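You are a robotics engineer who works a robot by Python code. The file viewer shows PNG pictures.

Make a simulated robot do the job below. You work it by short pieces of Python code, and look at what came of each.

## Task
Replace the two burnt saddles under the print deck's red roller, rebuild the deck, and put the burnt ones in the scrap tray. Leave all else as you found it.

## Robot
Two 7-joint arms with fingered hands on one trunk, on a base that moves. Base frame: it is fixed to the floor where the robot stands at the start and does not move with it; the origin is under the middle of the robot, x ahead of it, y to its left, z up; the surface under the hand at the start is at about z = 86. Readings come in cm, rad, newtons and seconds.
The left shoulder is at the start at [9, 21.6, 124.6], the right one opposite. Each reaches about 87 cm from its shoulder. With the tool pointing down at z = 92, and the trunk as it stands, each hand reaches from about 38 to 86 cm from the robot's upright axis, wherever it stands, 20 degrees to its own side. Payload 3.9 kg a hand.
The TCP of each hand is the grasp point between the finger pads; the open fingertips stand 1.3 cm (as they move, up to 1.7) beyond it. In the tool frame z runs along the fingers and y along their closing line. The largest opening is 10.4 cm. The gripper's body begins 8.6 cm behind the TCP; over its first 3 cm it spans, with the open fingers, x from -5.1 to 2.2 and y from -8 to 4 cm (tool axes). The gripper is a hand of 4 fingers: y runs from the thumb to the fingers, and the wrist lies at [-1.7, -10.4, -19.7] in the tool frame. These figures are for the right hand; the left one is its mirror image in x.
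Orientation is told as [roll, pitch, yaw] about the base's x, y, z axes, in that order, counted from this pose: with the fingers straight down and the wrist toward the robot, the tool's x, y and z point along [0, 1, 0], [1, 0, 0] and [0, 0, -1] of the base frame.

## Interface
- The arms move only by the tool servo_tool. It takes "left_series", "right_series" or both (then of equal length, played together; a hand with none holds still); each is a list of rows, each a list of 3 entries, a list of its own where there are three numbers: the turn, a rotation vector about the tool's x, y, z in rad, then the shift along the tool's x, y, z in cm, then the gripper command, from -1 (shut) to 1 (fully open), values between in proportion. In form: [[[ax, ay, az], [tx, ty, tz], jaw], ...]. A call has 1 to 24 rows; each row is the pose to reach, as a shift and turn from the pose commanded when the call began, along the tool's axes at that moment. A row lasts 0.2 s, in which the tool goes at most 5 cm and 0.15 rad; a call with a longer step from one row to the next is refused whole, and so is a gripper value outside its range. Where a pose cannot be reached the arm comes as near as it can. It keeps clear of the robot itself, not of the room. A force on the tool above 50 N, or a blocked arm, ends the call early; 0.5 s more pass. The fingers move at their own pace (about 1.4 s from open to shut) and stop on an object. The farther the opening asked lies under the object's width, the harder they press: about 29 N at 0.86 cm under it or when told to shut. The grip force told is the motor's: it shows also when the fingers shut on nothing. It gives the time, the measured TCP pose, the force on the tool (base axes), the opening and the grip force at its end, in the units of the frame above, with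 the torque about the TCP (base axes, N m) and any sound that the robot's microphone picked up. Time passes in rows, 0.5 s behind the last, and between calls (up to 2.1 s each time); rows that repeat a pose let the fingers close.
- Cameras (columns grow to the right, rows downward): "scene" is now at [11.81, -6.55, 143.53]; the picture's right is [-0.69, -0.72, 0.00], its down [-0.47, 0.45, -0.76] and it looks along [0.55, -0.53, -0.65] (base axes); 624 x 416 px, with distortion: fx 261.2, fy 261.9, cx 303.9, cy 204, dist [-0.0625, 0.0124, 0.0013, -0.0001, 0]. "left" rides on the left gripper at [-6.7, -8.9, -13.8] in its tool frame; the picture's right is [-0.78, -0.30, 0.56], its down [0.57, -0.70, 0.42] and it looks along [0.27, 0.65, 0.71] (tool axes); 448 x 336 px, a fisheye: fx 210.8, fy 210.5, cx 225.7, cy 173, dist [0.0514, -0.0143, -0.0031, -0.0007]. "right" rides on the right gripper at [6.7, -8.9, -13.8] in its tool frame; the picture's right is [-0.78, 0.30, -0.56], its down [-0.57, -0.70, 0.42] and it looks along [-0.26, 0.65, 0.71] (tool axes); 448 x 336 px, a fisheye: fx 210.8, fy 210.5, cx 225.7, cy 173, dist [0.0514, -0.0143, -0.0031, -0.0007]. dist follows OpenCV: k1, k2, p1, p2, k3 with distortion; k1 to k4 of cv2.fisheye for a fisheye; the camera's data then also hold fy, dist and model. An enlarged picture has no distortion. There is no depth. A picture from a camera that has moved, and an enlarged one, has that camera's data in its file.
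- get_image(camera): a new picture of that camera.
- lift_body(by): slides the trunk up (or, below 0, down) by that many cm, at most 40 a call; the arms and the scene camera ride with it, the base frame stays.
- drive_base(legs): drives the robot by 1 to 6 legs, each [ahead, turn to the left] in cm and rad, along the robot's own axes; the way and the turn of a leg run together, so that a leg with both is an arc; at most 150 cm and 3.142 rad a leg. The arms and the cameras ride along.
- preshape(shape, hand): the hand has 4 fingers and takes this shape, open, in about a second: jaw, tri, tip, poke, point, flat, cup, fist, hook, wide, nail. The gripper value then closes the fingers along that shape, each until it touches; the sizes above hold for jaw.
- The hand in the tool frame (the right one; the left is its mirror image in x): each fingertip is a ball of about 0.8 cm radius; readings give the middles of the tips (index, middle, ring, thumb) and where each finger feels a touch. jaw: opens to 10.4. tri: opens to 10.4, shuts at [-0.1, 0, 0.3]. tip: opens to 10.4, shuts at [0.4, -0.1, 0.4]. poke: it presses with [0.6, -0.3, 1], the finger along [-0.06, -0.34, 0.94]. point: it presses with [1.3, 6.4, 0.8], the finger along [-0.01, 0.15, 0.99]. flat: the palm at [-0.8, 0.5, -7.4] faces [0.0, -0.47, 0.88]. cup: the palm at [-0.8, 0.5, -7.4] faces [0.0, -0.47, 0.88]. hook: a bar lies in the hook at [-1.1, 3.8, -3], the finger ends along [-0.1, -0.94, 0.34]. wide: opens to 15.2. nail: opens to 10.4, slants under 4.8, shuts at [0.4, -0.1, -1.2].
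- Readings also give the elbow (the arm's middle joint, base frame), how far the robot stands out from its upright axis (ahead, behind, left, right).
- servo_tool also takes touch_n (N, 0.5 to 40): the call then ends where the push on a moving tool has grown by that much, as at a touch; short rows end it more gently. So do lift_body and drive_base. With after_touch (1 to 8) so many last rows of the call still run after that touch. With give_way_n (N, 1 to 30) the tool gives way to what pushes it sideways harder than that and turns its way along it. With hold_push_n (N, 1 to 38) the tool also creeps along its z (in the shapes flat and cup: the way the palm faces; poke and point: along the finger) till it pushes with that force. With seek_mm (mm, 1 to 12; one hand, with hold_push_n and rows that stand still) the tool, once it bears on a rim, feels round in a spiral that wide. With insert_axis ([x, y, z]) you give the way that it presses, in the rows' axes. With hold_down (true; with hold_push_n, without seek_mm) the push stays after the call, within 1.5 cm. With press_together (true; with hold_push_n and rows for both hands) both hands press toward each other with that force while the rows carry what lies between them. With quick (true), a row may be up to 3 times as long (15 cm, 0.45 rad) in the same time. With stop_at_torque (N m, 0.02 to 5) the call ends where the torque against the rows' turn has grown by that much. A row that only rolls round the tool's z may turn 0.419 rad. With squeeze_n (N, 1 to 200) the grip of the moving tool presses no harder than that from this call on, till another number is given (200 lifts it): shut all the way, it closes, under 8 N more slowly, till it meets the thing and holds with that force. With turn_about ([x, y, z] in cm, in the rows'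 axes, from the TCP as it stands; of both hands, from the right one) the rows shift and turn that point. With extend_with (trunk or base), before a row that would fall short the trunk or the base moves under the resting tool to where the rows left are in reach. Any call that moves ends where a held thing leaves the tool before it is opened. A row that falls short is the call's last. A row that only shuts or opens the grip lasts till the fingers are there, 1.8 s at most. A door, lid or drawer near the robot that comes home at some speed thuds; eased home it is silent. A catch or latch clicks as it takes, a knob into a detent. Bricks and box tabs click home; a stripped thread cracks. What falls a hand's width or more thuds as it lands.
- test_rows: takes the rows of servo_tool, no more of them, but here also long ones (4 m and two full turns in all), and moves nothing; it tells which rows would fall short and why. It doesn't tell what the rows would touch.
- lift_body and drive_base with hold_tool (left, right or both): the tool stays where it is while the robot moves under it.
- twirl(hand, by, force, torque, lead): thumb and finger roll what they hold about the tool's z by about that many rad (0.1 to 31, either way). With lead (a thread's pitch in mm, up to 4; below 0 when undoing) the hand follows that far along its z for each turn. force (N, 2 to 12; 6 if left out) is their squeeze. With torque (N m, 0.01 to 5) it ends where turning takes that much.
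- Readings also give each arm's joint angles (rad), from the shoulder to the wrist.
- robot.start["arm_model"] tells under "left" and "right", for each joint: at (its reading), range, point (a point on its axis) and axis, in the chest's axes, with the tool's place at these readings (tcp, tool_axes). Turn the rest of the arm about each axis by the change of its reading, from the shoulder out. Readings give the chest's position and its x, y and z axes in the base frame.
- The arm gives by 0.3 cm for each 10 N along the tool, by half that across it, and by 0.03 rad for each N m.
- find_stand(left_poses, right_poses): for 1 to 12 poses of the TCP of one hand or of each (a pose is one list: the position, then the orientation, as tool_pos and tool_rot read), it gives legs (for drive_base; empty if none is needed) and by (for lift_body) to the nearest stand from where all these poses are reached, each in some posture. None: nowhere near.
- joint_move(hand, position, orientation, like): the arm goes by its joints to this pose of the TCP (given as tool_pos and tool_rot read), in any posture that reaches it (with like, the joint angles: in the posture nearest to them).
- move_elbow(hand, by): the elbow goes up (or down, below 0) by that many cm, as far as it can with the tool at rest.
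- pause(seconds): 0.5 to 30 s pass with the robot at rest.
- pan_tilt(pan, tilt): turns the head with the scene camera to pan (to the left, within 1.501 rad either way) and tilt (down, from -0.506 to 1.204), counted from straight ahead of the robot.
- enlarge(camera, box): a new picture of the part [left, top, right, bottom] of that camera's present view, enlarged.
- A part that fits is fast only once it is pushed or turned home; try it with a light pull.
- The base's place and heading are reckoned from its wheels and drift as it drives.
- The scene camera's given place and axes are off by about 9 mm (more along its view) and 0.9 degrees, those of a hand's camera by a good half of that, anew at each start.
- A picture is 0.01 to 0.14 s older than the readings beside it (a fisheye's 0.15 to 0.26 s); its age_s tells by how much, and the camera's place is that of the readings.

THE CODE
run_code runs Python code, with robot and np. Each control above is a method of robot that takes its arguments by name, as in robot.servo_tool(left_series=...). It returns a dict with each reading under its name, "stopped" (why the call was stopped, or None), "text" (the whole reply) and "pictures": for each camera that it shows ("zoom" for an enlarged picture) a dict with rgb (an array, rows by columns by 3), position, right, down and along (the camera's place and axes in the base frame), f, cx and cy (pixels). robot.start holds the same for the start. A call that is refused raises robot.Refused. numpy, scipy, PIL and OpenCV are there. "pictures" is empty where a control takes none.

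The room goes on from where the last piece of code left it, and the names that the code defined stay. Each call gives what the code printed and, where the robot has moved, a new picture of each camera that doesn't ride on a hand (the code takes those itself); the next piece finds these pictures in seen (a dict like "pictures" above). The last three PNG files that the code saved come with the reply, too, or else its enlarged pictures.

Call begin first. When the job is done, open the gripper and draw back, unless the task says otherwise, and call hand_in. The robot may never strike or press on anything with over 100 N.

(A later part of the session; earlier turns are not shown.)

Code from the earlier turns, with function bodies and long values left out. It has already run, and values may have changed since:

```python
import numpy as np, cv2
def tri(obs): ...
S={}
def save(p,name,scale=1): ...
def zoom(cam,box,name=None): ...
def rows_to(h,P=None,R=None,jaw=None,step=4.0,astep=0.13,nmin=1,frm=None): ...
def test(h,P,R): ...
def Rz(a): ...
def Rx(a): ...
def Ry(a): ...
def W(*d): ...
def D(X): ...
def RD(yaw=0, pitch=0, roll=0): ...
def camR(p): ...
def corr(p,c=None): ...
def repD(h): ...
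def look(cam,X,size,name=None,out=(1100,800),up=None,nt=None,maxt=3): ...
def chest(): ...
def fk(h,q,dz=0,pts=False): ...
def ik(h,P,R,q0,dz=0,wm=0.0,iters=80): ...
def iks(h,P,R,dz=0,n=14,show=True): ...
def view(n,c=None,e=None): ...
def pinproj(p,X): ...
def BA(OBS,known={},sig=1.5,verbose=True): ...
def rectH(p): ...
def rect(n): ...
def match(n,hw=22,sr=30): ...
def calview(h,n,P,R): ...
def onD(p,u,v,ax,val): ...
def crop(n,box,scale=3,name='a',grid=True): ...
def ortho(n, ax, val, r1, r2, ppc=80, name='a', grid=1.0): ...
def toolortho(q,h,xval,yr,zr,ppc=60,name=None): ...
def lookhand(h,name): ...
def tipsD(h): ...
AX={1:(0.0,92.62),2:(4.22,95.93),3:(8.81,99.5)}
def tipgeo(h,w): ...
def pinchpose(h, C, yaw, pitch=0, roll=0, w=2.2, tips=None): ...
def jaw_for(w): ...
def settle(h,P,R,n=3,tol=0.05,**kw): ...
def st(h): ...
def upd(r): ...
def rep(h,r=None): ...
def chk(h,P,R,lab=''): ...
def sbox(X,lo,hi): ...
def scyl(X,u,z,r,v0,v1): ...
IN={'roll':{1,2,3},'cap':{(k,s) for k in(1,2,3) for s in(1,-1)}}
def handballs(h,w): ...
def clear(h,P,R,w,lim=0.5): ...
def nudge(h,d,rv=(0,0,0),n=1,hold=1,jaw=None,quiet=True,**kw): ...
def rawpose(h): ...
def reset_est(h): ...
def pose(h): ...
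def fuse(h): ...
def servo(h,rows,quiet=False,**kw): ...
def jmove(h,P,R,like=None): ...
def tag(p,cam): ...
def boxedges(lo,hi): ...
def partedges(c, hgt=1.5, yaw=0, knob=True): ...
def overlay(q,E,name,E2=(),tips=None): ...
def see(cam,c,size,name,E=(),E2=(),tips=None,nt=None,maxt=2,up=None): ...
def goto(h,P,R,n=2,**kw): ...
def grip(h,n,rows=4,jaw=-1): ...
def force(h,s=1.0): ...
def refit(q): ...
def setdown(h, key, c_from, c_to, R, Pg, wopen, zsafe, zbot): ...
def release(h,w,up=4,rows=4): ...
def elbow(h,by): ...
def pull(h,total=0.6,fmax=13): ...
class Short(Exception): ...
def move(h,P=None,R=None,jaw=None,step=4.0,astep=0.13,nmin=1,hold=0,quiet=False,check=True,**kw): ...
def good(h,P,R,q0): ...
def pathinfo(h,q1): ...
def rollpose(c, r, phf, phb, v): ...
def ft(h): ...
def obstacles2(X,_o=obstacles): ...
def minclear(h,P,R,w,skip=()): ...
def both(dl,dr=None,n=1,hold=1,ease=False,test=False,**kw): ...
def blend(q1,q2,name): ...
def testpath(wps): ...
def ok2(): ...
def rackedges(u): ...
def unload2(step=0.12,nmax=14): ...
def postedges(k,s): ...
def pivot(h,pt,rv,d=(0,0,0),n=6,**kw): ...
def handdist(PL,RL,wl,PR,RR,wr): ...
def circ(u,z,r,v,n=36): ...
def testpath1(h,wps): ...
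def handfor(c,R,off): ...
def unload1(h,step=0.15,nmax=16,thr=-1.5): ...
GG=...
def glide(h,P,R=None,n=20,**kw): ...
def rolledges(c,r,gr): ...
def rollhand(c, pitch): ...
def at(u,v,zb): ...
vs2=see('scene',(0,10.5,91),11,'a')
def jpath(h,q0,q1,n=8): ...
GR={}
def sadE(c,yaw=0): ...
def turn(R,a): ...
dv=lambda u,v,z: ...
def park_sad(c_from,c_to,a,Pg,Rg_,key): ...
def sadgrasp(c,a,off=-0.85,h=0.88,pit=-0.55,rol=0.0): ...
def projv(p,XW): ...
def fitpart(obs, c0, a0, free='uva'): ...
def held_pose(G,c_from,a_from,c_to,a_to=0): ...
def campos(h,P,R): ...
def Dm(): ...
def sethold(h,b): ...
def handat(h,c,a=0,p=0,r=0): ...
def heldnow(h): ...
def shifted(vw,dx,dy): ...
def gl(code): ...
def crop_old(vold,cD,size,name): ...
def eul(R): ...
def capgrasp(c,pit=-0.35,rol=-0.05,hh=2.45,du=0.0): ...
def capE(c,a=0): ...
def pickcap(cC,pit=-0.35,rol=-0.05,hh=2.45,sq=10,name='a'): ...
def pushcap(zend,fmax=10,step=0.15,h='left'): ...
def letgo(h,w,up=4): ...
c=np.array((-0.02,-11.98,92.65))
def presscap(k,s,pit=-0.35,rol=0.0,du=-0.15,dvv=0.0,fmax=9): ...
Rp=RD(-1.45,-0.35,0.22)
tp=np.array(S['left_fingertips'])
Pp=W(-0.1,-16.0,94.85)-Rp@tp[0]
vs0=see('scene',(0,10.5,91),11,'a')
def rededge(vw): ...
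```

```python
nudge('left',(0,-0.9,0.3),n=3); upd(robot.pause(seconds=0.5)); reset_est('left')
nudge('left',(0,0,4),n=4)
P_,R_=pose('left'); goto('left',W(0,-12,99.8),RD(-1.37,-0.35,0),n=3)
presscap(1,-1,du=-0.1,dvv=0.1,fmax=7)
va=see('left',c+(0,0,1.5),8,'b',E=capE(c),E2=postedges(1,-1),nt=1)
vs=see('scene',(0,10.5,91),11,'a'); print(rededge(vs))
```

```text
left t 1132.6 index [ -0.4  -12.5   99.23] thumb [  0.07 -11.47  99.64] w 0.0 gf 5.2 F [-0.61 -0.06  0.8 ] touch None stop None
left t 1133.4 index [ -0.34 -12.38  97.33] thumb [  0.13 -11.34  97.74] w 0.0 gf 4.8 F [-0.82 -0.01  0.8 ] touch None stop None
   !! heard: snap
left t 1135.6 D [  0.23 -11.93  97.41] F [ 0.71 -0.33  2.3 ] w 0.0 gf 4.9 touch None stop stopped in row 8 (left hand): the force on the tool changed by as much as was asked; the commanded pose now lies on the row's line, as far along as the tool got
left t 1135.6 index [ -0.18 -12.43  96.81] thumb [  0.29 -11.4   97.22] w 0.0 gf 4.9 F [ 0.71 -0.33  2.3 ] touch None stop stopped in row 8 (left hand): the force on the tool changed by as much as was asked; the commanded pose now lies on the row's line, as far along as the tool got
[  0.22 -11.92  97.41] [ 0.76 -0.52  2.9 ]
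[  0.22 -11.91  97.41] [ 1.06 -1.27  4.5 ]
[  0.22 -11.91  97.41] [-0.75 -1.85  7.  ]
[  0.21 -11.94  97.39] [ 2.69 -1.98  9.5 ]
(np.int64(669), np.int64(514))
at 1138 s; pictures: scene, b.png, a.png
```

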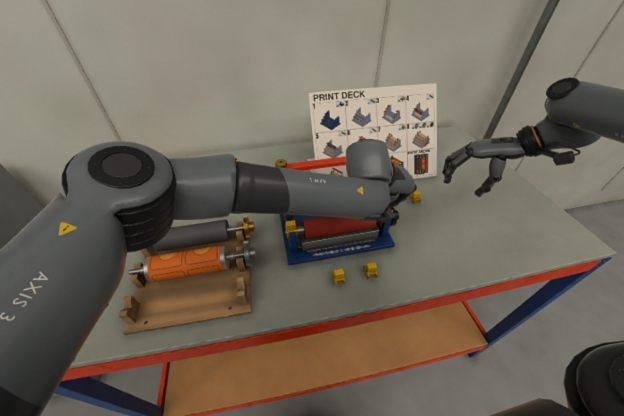

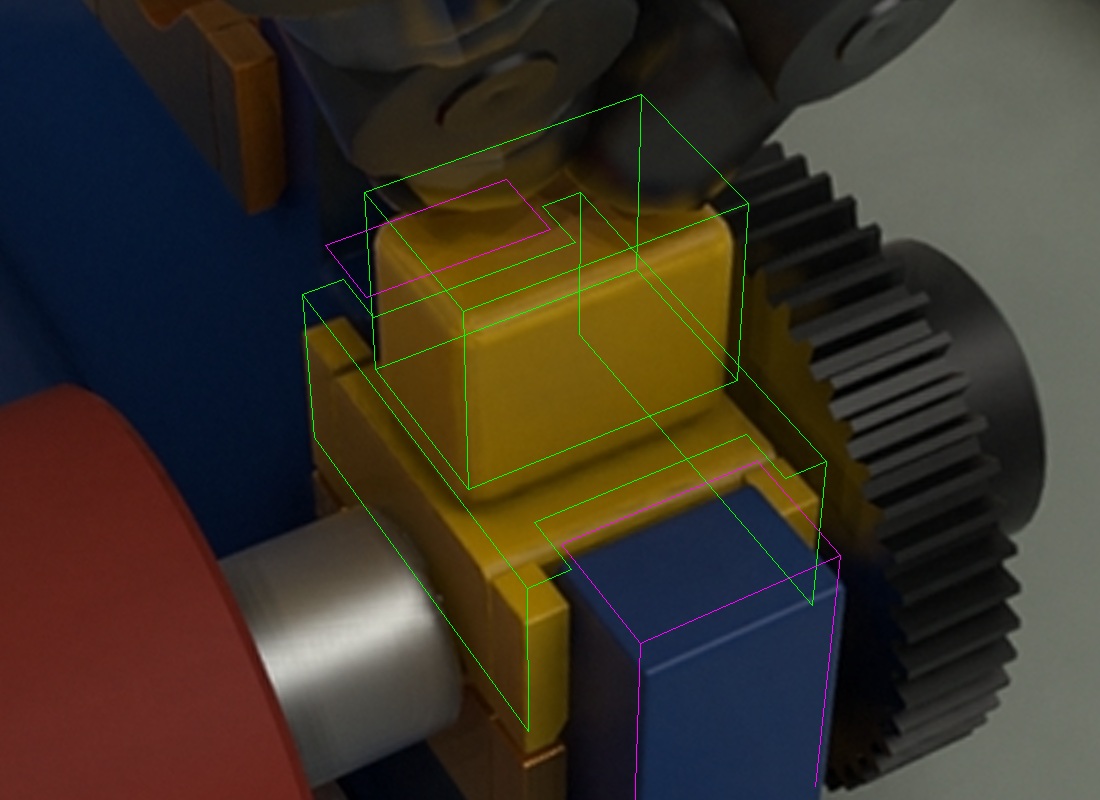

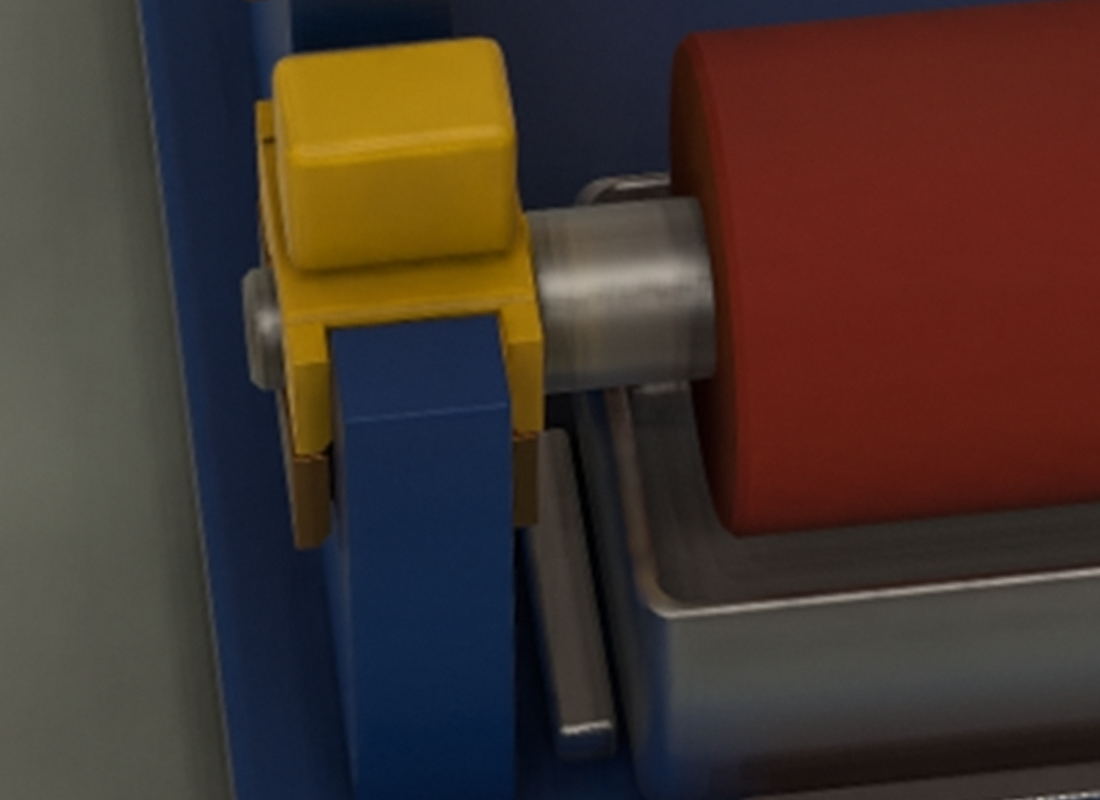

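```python
nudge('left',(0,0,3),n=4); upd(robot.pause(seconds=0.5)); reset_est('left')
nudge('left',(-3,0,5),n=3,jaw=jaw_for(2.8))
move('left',W(-3,12,107),RD(-1.2,-0.3,0)); print(S['left_joint angles'])
move('left',W(2,36,110),RD(-0.9,-0.2,0)); print(S['left_joint angles'])
move('left',W(8,64,106),RD(-0.9,-0.1,0)); print(S['left_joint angles'])
Pq,Rq,wq=rollpose((5.5,90.3),2.8,188,-14,37.0-1.75); print(D(Pq),eul(Rq),wq)
Pd,Rd,wd=rollpose(AX[2],2.8,176,-26,-1.75); print(D(Pd),eul(Rd))
iks('right',Pq,Rq); iks('right',Pd,Rd); print(S['right_joint angles'])
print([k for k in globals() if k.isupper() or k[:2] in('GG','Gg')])
```

```text
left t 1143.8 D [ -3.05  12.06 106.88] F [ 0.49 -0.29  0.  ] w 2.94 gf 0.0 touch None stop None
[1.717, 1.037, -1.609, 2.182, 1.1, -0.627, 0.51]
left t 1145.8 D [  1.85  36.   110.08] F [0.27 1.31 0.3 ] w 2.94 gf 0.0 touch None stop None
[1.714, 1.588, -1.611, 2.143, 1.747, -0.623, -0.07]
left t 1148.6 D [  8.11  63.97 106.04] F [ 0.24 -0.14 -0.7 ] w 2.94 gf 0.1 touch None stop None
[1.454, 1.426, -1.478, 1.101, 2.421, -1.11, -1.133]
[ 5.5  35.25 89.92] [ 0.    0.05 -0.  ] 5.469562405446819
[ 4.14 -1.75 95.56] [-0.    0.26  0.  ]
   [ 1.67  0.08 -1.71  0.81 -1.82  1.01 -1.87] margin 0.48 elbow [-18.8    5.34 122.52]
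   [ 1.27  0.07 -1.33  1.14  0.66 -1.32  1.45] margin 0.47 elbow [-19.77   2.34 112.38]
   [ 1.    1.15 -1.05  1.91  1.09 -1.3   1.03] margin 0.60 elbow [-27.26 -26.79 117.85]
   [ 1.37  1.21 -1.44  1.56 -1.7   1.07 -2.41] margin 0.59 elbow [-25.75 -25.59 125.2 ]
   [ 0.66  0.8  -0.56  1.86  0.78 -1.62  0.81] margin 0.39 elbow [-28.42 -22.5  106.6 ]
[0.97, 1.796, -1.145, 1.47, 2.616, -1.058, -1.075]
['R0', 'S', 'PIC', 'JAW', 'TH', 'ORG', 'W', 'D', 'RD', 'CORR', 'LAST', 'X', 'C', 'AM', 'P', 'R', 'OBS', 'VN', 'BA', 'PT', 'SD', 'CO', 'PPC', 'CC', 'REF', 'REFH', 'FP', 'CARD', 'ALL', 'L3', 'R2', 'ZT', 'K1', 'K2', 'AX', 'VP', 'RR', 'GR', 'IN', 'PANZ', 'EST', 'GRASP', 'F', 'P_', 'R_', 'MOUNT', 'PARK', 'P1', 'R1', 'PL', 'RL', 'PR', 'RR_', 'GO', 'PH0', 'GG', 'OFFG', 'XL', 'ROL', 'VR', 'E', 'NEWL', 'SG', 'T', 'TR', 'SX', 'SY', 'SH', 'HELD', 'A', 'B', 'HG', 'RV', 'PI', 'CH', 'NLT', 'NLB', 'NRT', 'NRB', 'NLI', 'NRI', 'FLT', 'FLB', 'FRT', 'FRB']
at 1149 s; pictures: scene
```

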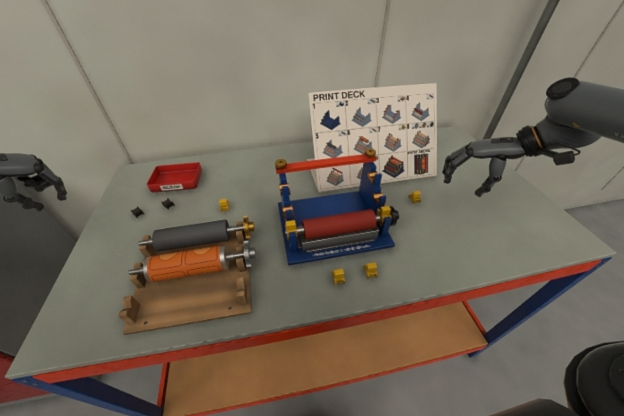

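```python
for k,g in GG.items():
    try: print(k,D(g[0]),eul(g[1]))
    except Exception as e: print(k,g)
try:
    move('right',W(-3,-20,104),RD(0.3,0,0),jaw=jaw_for(6.3)); print(S['right_joint angles'])
    move('right',W(-3,-2,103),RD(0,0.05,0),step=3); print(S['right_joint angles'],D(S['right_elbow']))
    move('right',W(-3,18,103),Rq,step=3); print(S['right_joint angles'],D(S['right_elbow']))
    move('right',Pq+dv(0,0,8),Rq,step=3); print(S['right_joint angles'],D(S['right_elbow']))
    goto('right',Pq+dv(0.1,0,4.5),Rq)
except Exception as e: print('ERR',str(e)[:400])
st('right'); print(tipsD('right'))
vr=see('right',(4,46,91),16,'a',E=rolledges((5.5,37.0,90.3),2.8,2.85),E2=rackedges(5.5),nt=1)
```

```text
Traceback (most recent call last):
  File "code179", line 1, in <module>
    for k,g in GG.items():
               ^^^^^^^^
AttributeError: 'tuple' object has no attribute 'items'
at 1149 s; pictures: none, as the robot has not moved
```

```python
print(D(GG[0]),eul(GG[1]))
try:
    move('right',W(-3,-20,104),RD(0.3,0,0),jaw=jaw_for(6.3)); print(S['right_joint angles'])
    move('right',W(-3,-2,103),RD(0,0.05,0),step=3); print(S['right_joint angles'],D(S['right_elbow']))
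    move('right',W(-3,18,103),Rq,step=3); print(S['right_joint angles'],D(S['right_elbow']))
    move('right',Pq+dv(0,0,8),Rq,step=3); print(S['right_joint angles'],D(S['right_elbow']))
    goto('right',Pq+dv(0.1,0,4.5),Rq)
except Exception as e: print('ERR',str(e)[:400])
st('right'); print(tipsD('right'))
vr=see('right',(4,46,91),16,'a',E=rolledges((5.5,37.0,90.3),2.8,2.85),E2=rackedges(5.5),nt=1)
```

```text
[ 4.13 -1.18 95.5 ] [ 0.    0.26 -0.  ]
right t 1150.3 D [ -3.06 -19.89 103.97] F [-0.53  0.07 -0.5 ] w 6.29 gf 0.0 touch None stop None
[0.906, 2.012, -1.049, 2.218, 1.637, -0.639, 0.312]
right t 1152.0 D [ -2.98  -1.93 103.1 ] F [ 0.24 -0.14  0.1 ] w 6.29 gf 0.0 touch None stop None
[1.007, 1.506, -1.03, 2.391, 0.998, -1.234, 1.285] [-34.05 -31.47 124.44]
right t 1154.0 D [ -2.98  17.98 102.97] F [ 0.3  -0.75 -0.8 ] w 6.29 gf 0.0 touch None stop None
[1.278, 0.824, -1.206, 2.147, 0.874, -1.593, 1.574] [-19.85 -17.99 119.58]
right t 1156.0 D [ 5.47 35.15 97.86] F [0.36 0.2  0.2 ] w 6.29 gf 0.2 touch None stop None
[1.454, 0.176, -1.335, 1.278, 0.846, -1.401, 1.477] [-17.76   1.09 117.89]
right t 1158.3 index [ 9.45 36.25 93.91] thumb [ 1.59 35.27 94.39] w 6.28 gf 0.2 F [ 0.12  0.34 -1.  ] touch None stop None
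[[ 9.45 36.25 93.91]
 [ 9.47 34.08 93.88]
 [ 9.45 31.94 94.19]
 [ 1.59 35.27 94.39]]
at 1158 s; pictures: scene, a.png
```

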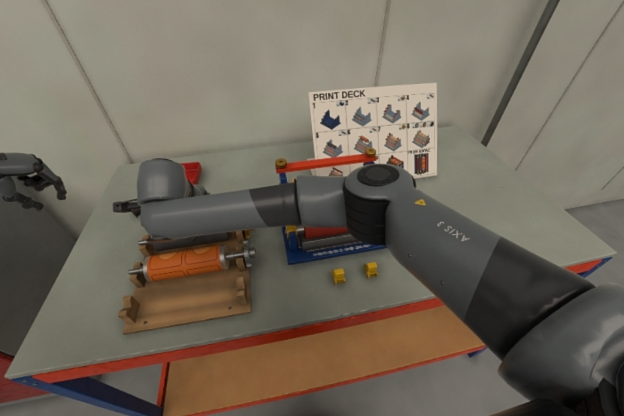

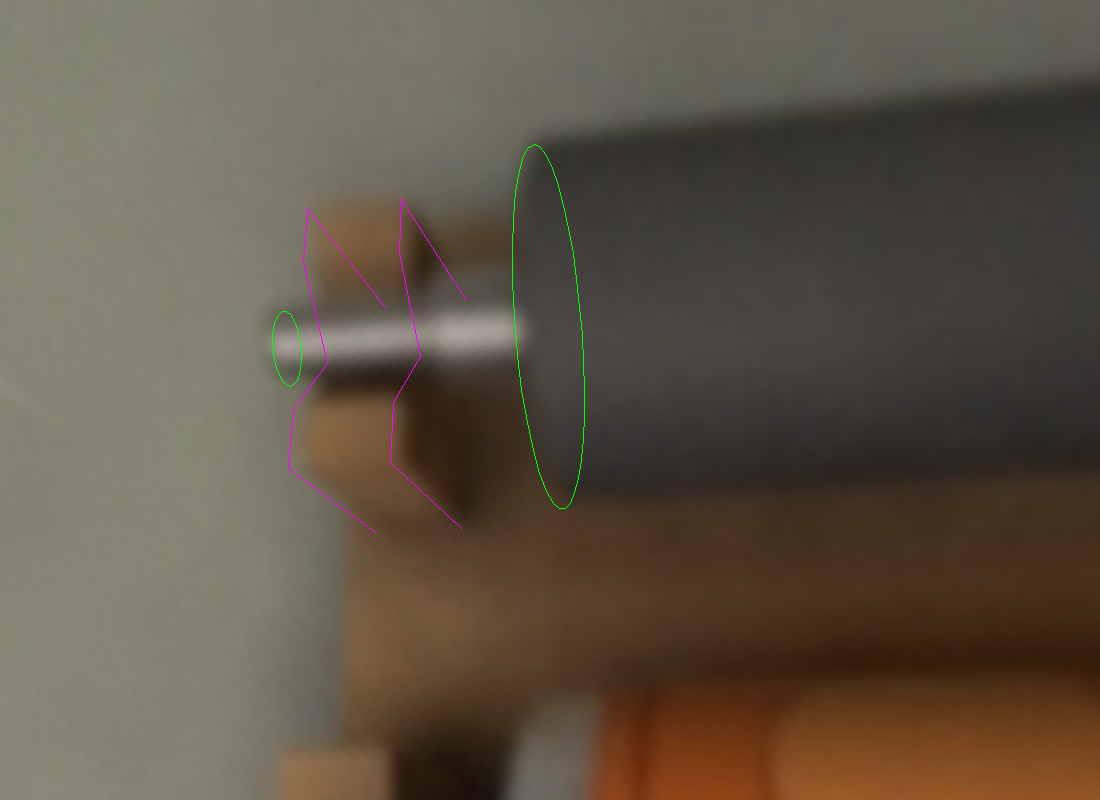

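```python
glide('right',Pq+dv(0.15,0,0.03),Rq,n=14,touch_n=3); st('right'); print(S['stopped'])
if not S['stopped']:
    grip('right',29,rows=6)
    GR['Pg'],GR['Rg']=pose('right'); print(D(GR['Pg']))
    va=see('right',(5.5,48,90.5),11,'b',E=rolledges((5.6,37.0,90.3),2.8,2.85),E2=rackedges(5.5),nt=1)
    nudge('right',(0,0,1.7),n=6,hold=2); st('right'); print(ft('right'))
    vr=see('right',(5.5,48,92),11,'a',E=rolledges((5.6,37.0,91.8),2.8,2.85),E2=rackedges(5.5),nt=1)
```

```text
[ 5.63 35.27 89.95] [0.34 0.3  0.1 ] [ 0.01 -0.02  0.01] 6.29 0.0 
right t 1161.5 index [ 9.5  36.28 89.42] thumb [ 1.64 35.29 89.9 ] w 6.29 gf 0.0 F [0.34 0.3  0.1 ] touch None stop None
None
right t 1164.0 index [ 8.34 36.13 89.3 ] thumb [ 2.24 35.35 89.77] w 4.01 gf 28.6 F [ 1.8  -0.56 -1.7 ] touch [[0.96, 2.31, 0.25], [-1.05, 2.26, 0.22], [-3.19, 2.43, -0.15], [0.0, -2.98, -0.07]] stop None
[ 5.64 35.29 89.91]
right t 1165.9 index [ 8.38 36.16 90.99] thumb [ 2.27 35.38 91.47] w 3.93 gf 29.0 F [  0.15  -0.58 -18.2 ] touch [[0.87, 2.15, 0.24], [-1.06, 2.28, 0.34], [-3.08, 2.42, -0.07], [0.01, -3.04, -0.01]] stop None
(array([  0.15,  -0.58, -18.2 ]), array([ 0.01, -0.05,  0.02]))
at 1166 s; pictures: scene, b.png, a.png
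```

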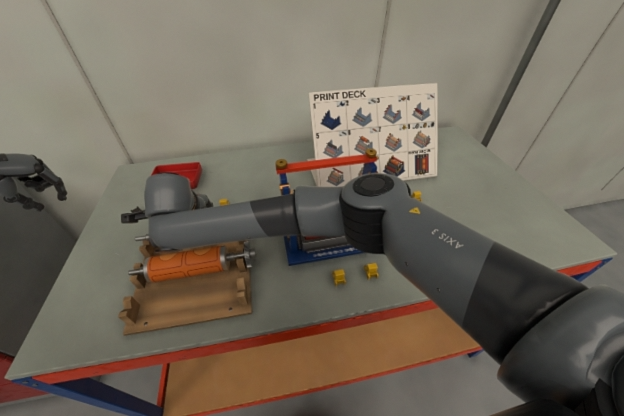

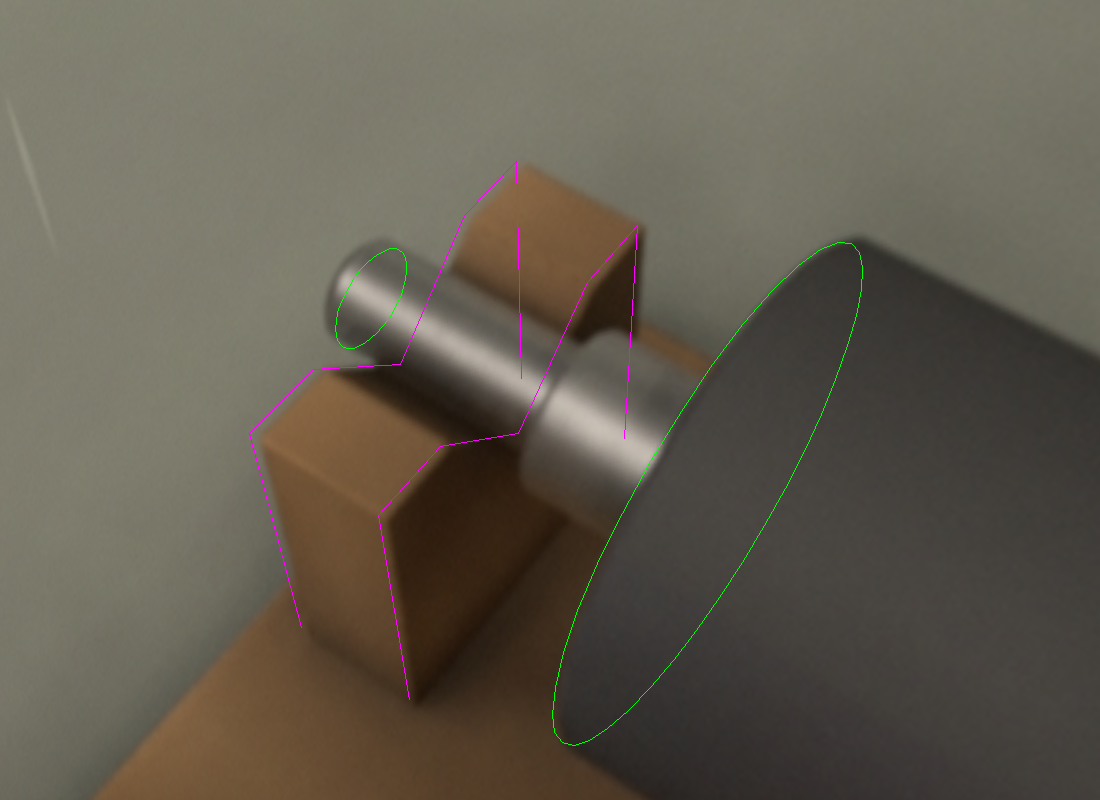

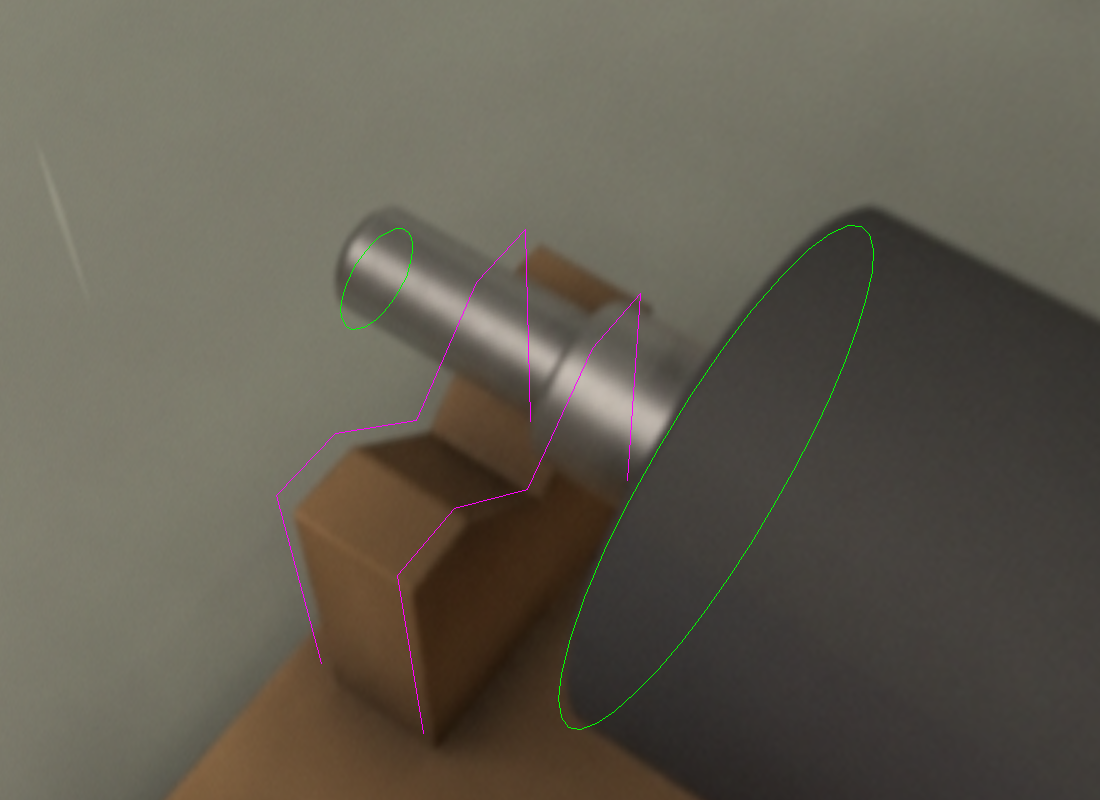

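```python
sethold('right',dict(u=5.6,v=37.05,z=92.0,a=0,p=0,r=0))
def rg(c,p,n,**kw):
    Ph,Rh=handat('right',c,0,p,kw.pop('r',0)); glide('right',Ph,Rh,n=n,**kw); print(S['stopped'],S['right_joint angles'])
    if S['stopped']: raise RuntimeError('stopped')
rg((5.6,37.05,97),0,6)
rg((-2.5,33,101.5),0.1,10)
rg((-2.5,-0.3,101.5),0.21,20)
rg((3.9,-0.3,100.6),0.21,10,touch_n=6)
rg((4.2,-0.3,98.9),0.21,6,touch_n=5)
cr,e=heldnow('right'); Er=rolledges(cr,2.8,2.85)+circ(cr[0],cr[2],0.85,10.7+cr[1])
S2=postedges(2,1)+sadE((4.22,11.98,94.63))
va=see('scene',(4.2,11.5,97.5),9,'a',E=Er,E2=S2)
vb=see('right',(4.2,11.5,97.5),9,'b',E=Er,E2=S2,nt=1); print(cr)
```

```text
[ 5.68 35.34 96.64] [  0.34   0.3  -17.7 ] [ 0.04 -0.09  0.05] 3.93 28.8 
None [1.436, 0.168, -1.349, 1.269, 0.829, -1.384, 1.485]
[ -2.46  31.29 101.12] [  0.48   0.13 -17.2 ] [ 0.05 -0.03 -0.03] 3.92 28.5 
None [1.4, 0.374, -1.237, 1.709, 0.939, -1.621, 1.59]
[ -2.74  -1.99 101.07] [  0.94   0.76 -17.1 ] [-0.01 -0.01  0.  ] 3.96 29.0 
None [0.958, 1.353, -0.934, 2.225, 1.192, -1.381, 1.134]
[  3.93  -2.03 100.13] [  0.01  -0.41 -17.9 ] [ 0.01 -0.02  0.  ] 3.96 29.2 
None [1.026, 1.182, -0.977, 1.951, 1.162, -1.377, 1.012]
[ 4.16 -2.08 98.48] [  0.27  -0.65 -18.5 ] [ 0.03 -0.04  0.  ] 3.96 29.3 
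None [1.004, 1.169, -0.995, 1.941, 1.124, -1.353, 1.025]
[ 4.17 -0.35 98.89]
at 1181 s; pictures: scene, a.png, b.png
```

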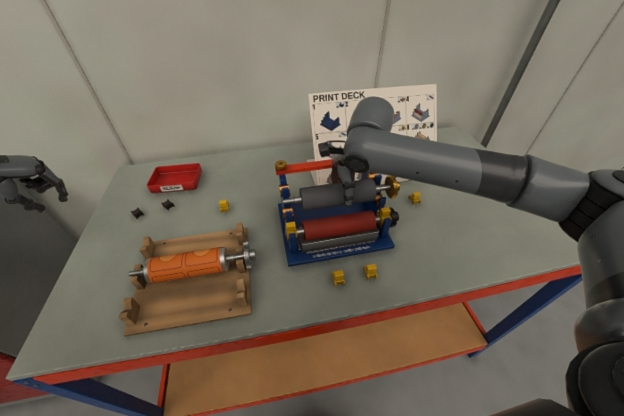

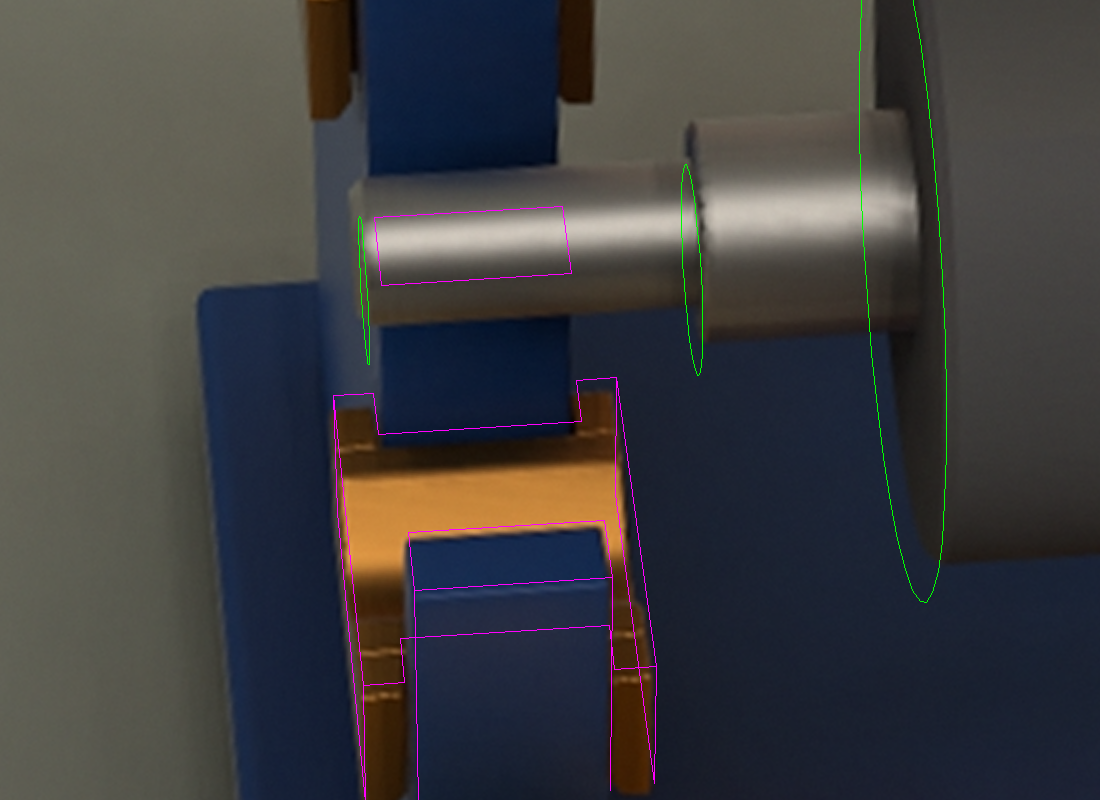

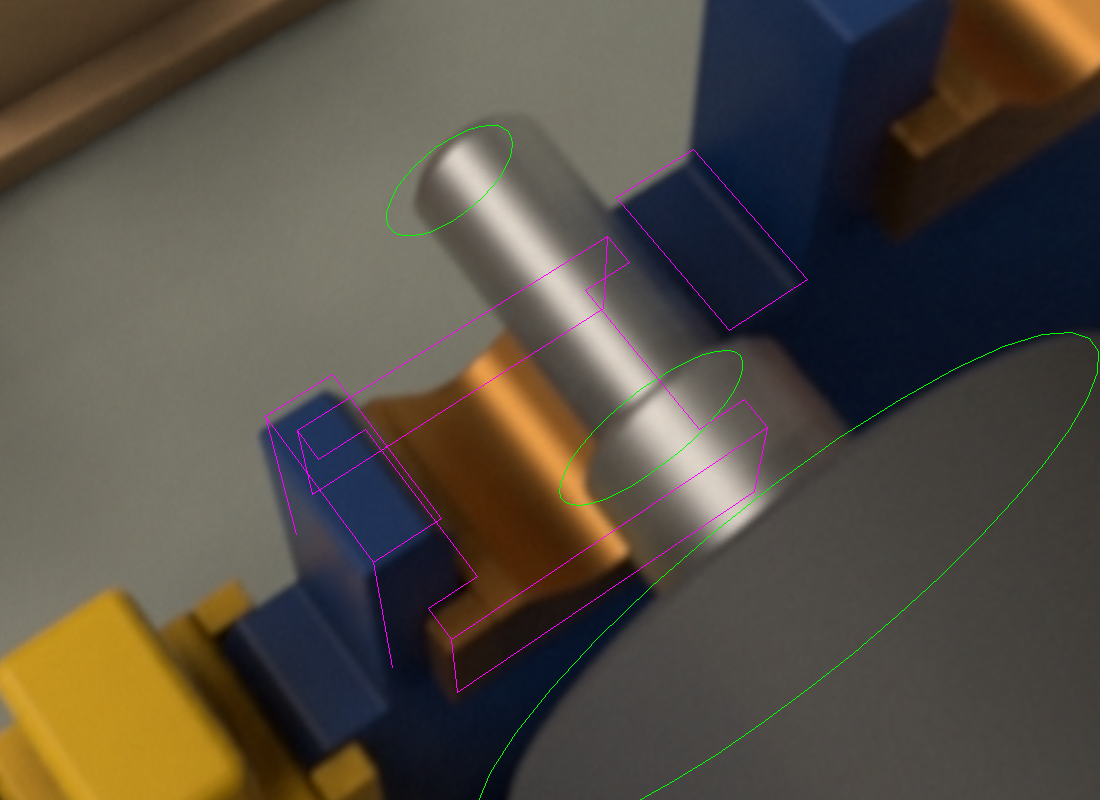

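```python
XLj=tri([(shifted(va,-2,8),361,253),(shifted(vb,-6,15),475,168)]); print(D(XLj[0]),XLj[1])
Er2=rolledges(cr,2.8,2.85)+circ(cr[0],cr[2],0.85,-10.7+cr[1])+circ(cr[0],cr[2],2.85,-14.3+cr[1])
vc=see('scene',(4.2,-12,97.5),11,'c',E=Er2,E2=postedges(2,-1)+sadE((4.22,-11.98,94.63)))
```

```text
[ 4.46 12.98 99.1 ] [0.02, 0.02]
at 1181 s; pictures: c.png
```

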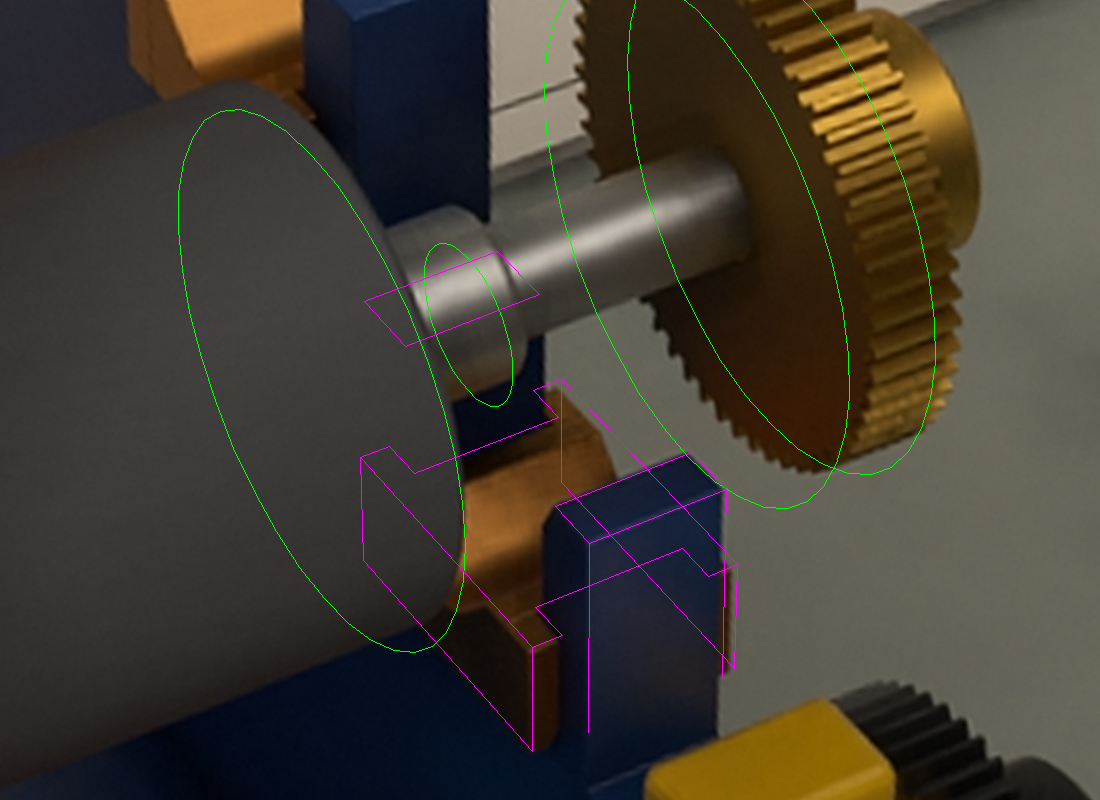

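```python
cr,e=heldnow('right'); sethold('right',dict(u=cr[0]+0.12,v=cr[1]-0.02,z=cr[2]+0.32,a=-0.013,p=0.21,r=-0.009))
rg((4.22,-0.3,98.4),0.21,4,touch_n=4)
rg((4.22,-0.3,97.05),0.21,8,touch_n=3)
rg((4.22,-0.02,97.05),0.21,4,touch_n=2.5)
cr,e=heldnow('right'); Er=rolledges(cr,2.8,2.85)+circ(cr[0],cr[2],0.85,10.7+cr[1])
va=see('scene',(4.2,11.5,96.5),7,'a',E=Er,E2=S2)
vb=see('right',(4.2,11.5,96.5),8,'b',E=Er,E2=S2,nt=1); print(cr)
Er2=rolledges(cr,2.8,2.85)+circ(cr[0],cr[2],0.85,-10.7+cr[1])
vc=see('scene',(4.2,-12,96),11,'c',E=Er2,E2=postedges(2,-1)+sadE((4.22,-11.98,94.63)))
```

```text
[ 4.12 -2.01 97.64] [ -0.03   0.1  -17.4 ] [ 0.04 -0.03 -0.01] 3.96 29.0 
None [0.988, 1.166, -0.998, 1.937, 1.121, -1.33, 1.011]
[ 4.15 -1.99 96.31] [  0.14   0.66 -17.9 ] [ 0.03  0.01 -0.02] 3.96 29.1 
None [0.97, 1.154, -1.011, 1.929, 1.094, -1.311, 1.014]
[ 4.12 -1.72 96.31] [ -0.37   0.63 -18.5 ] [ 0.04 -0.02  0.02] 3.96 28.6 
None [0.972, 1.15, -1.012, 1.93, 1.091, -1.314, 1.019]
[ 4.23 -0.02 97.05]
at 1185 s; pictures: scene, a.png, b.png, c.png
```

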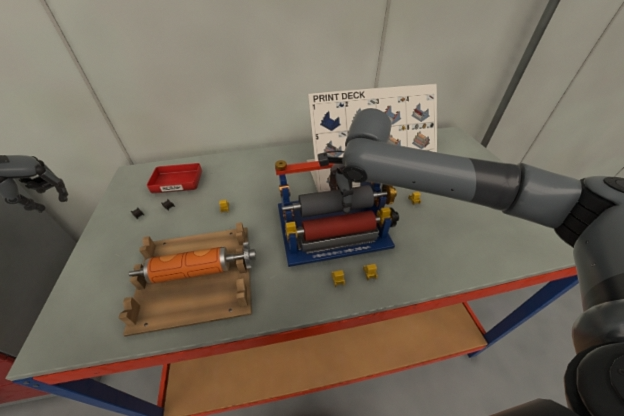

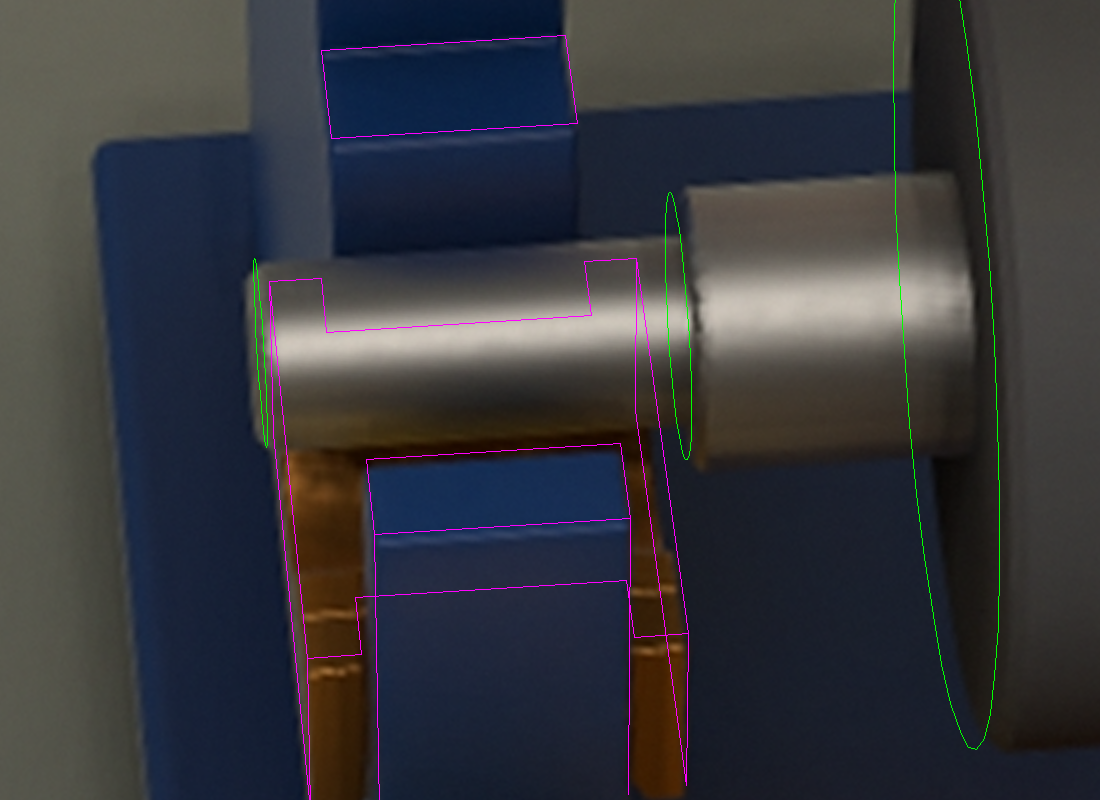

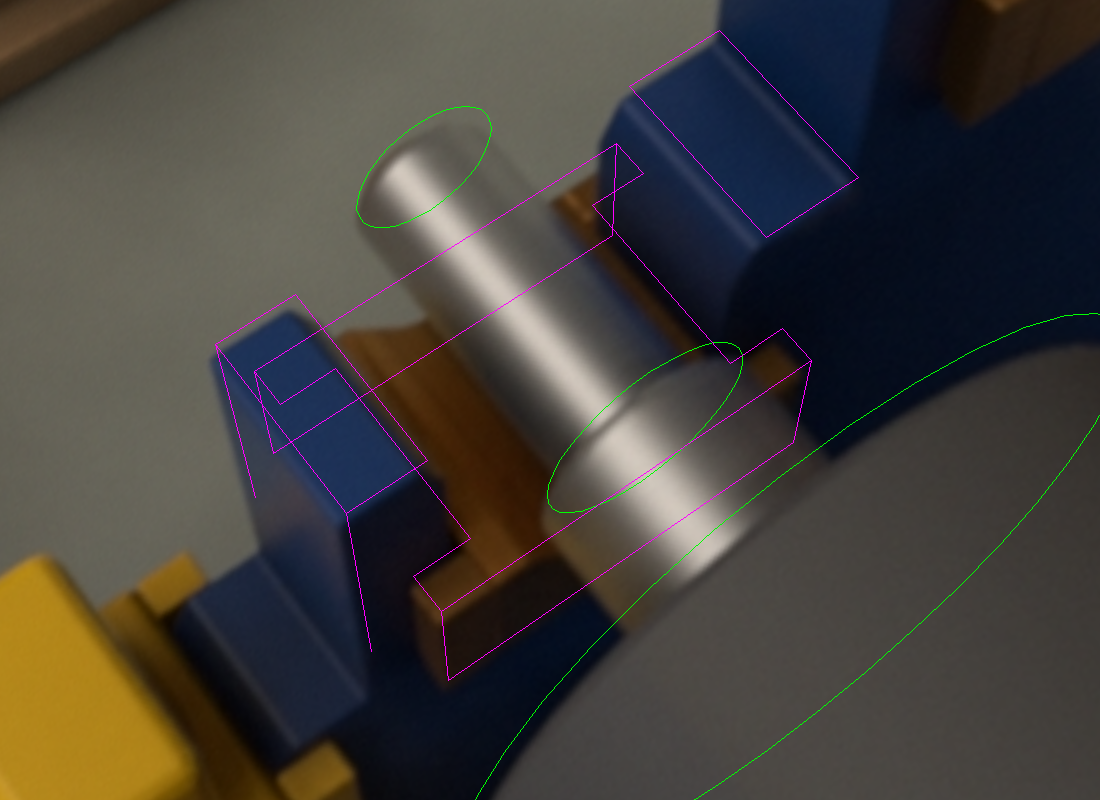

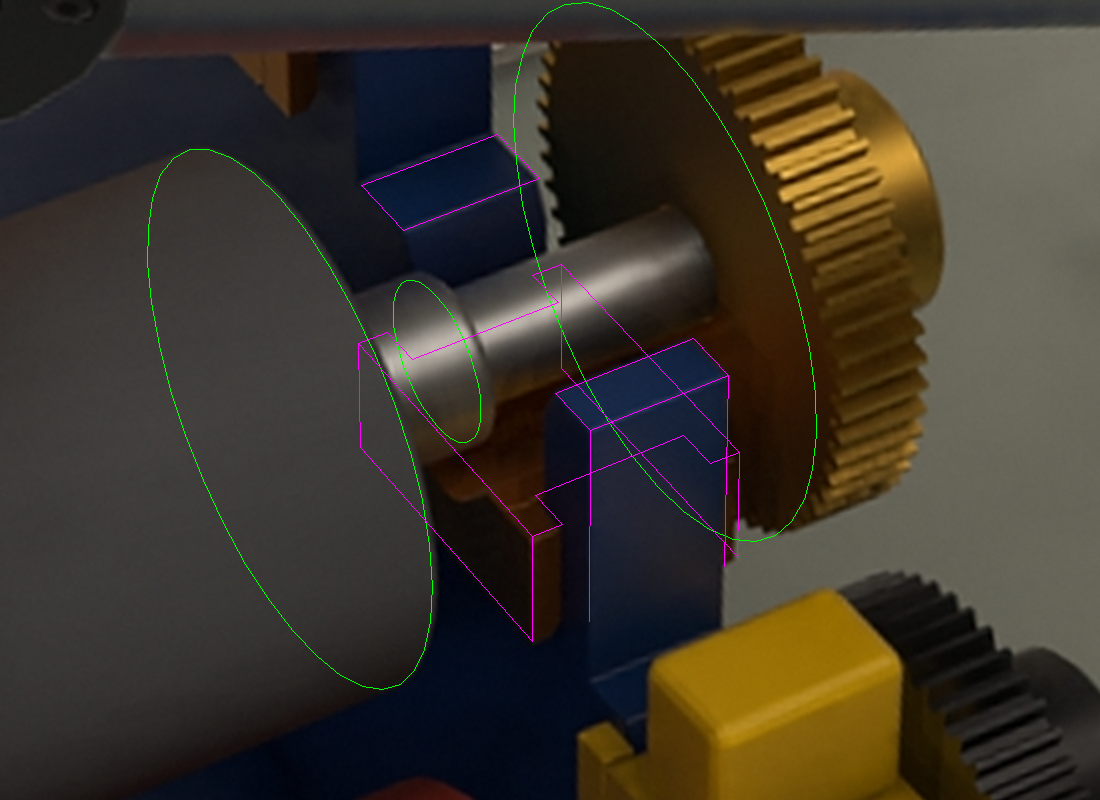

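```python
cr,e=heldnow('right'); sethold('right',dict(u=cr[0],v=-0.155,z=cr[2],a=e[2],p=e[1],r=e[0]))
rg((4.22,0.0,96.9),0.21,4,touch_n=2.5)
cr,e=heldnow('right'); Er=rolledges(cr,2.8,2.85)+circ(cr[0],cr[2],0.85,10.7)
va=see('scene',(4.2,11.5,96.5),7,'a',E=Er,E2=S2)
rg((4.22,0.0,96.3),0.21,5,touch_n=4)
cr,e=heldnow('right'); Er=rolledges(cr,2.8,2.85)+circ(cr[0],cr[2],0.85,10.7)
vb=see('scene',(4.2,11.5,96.5),7,'b',E=Er,E2=S2)
```

```text
[ 4.14 -1.57 96.18] [  0.63   0.37 -17.1 ] [ 0.   -0.04  0.02] 3.96 29.3 
None [0.969, 1.147, -1.014, 1.932, 1.087, -1.312, 1.023]
[ 4.09 -1.57 95.55] [  0.36   0.61 -18.2 ] [ 0.    0.   -0.02] 3.96 29.9 
None [0.96, 1.143, -1.019, 1.93, 1.075, -1.304, 1.026]
at 1188 s; pictures: scene, a.png, b.png
```

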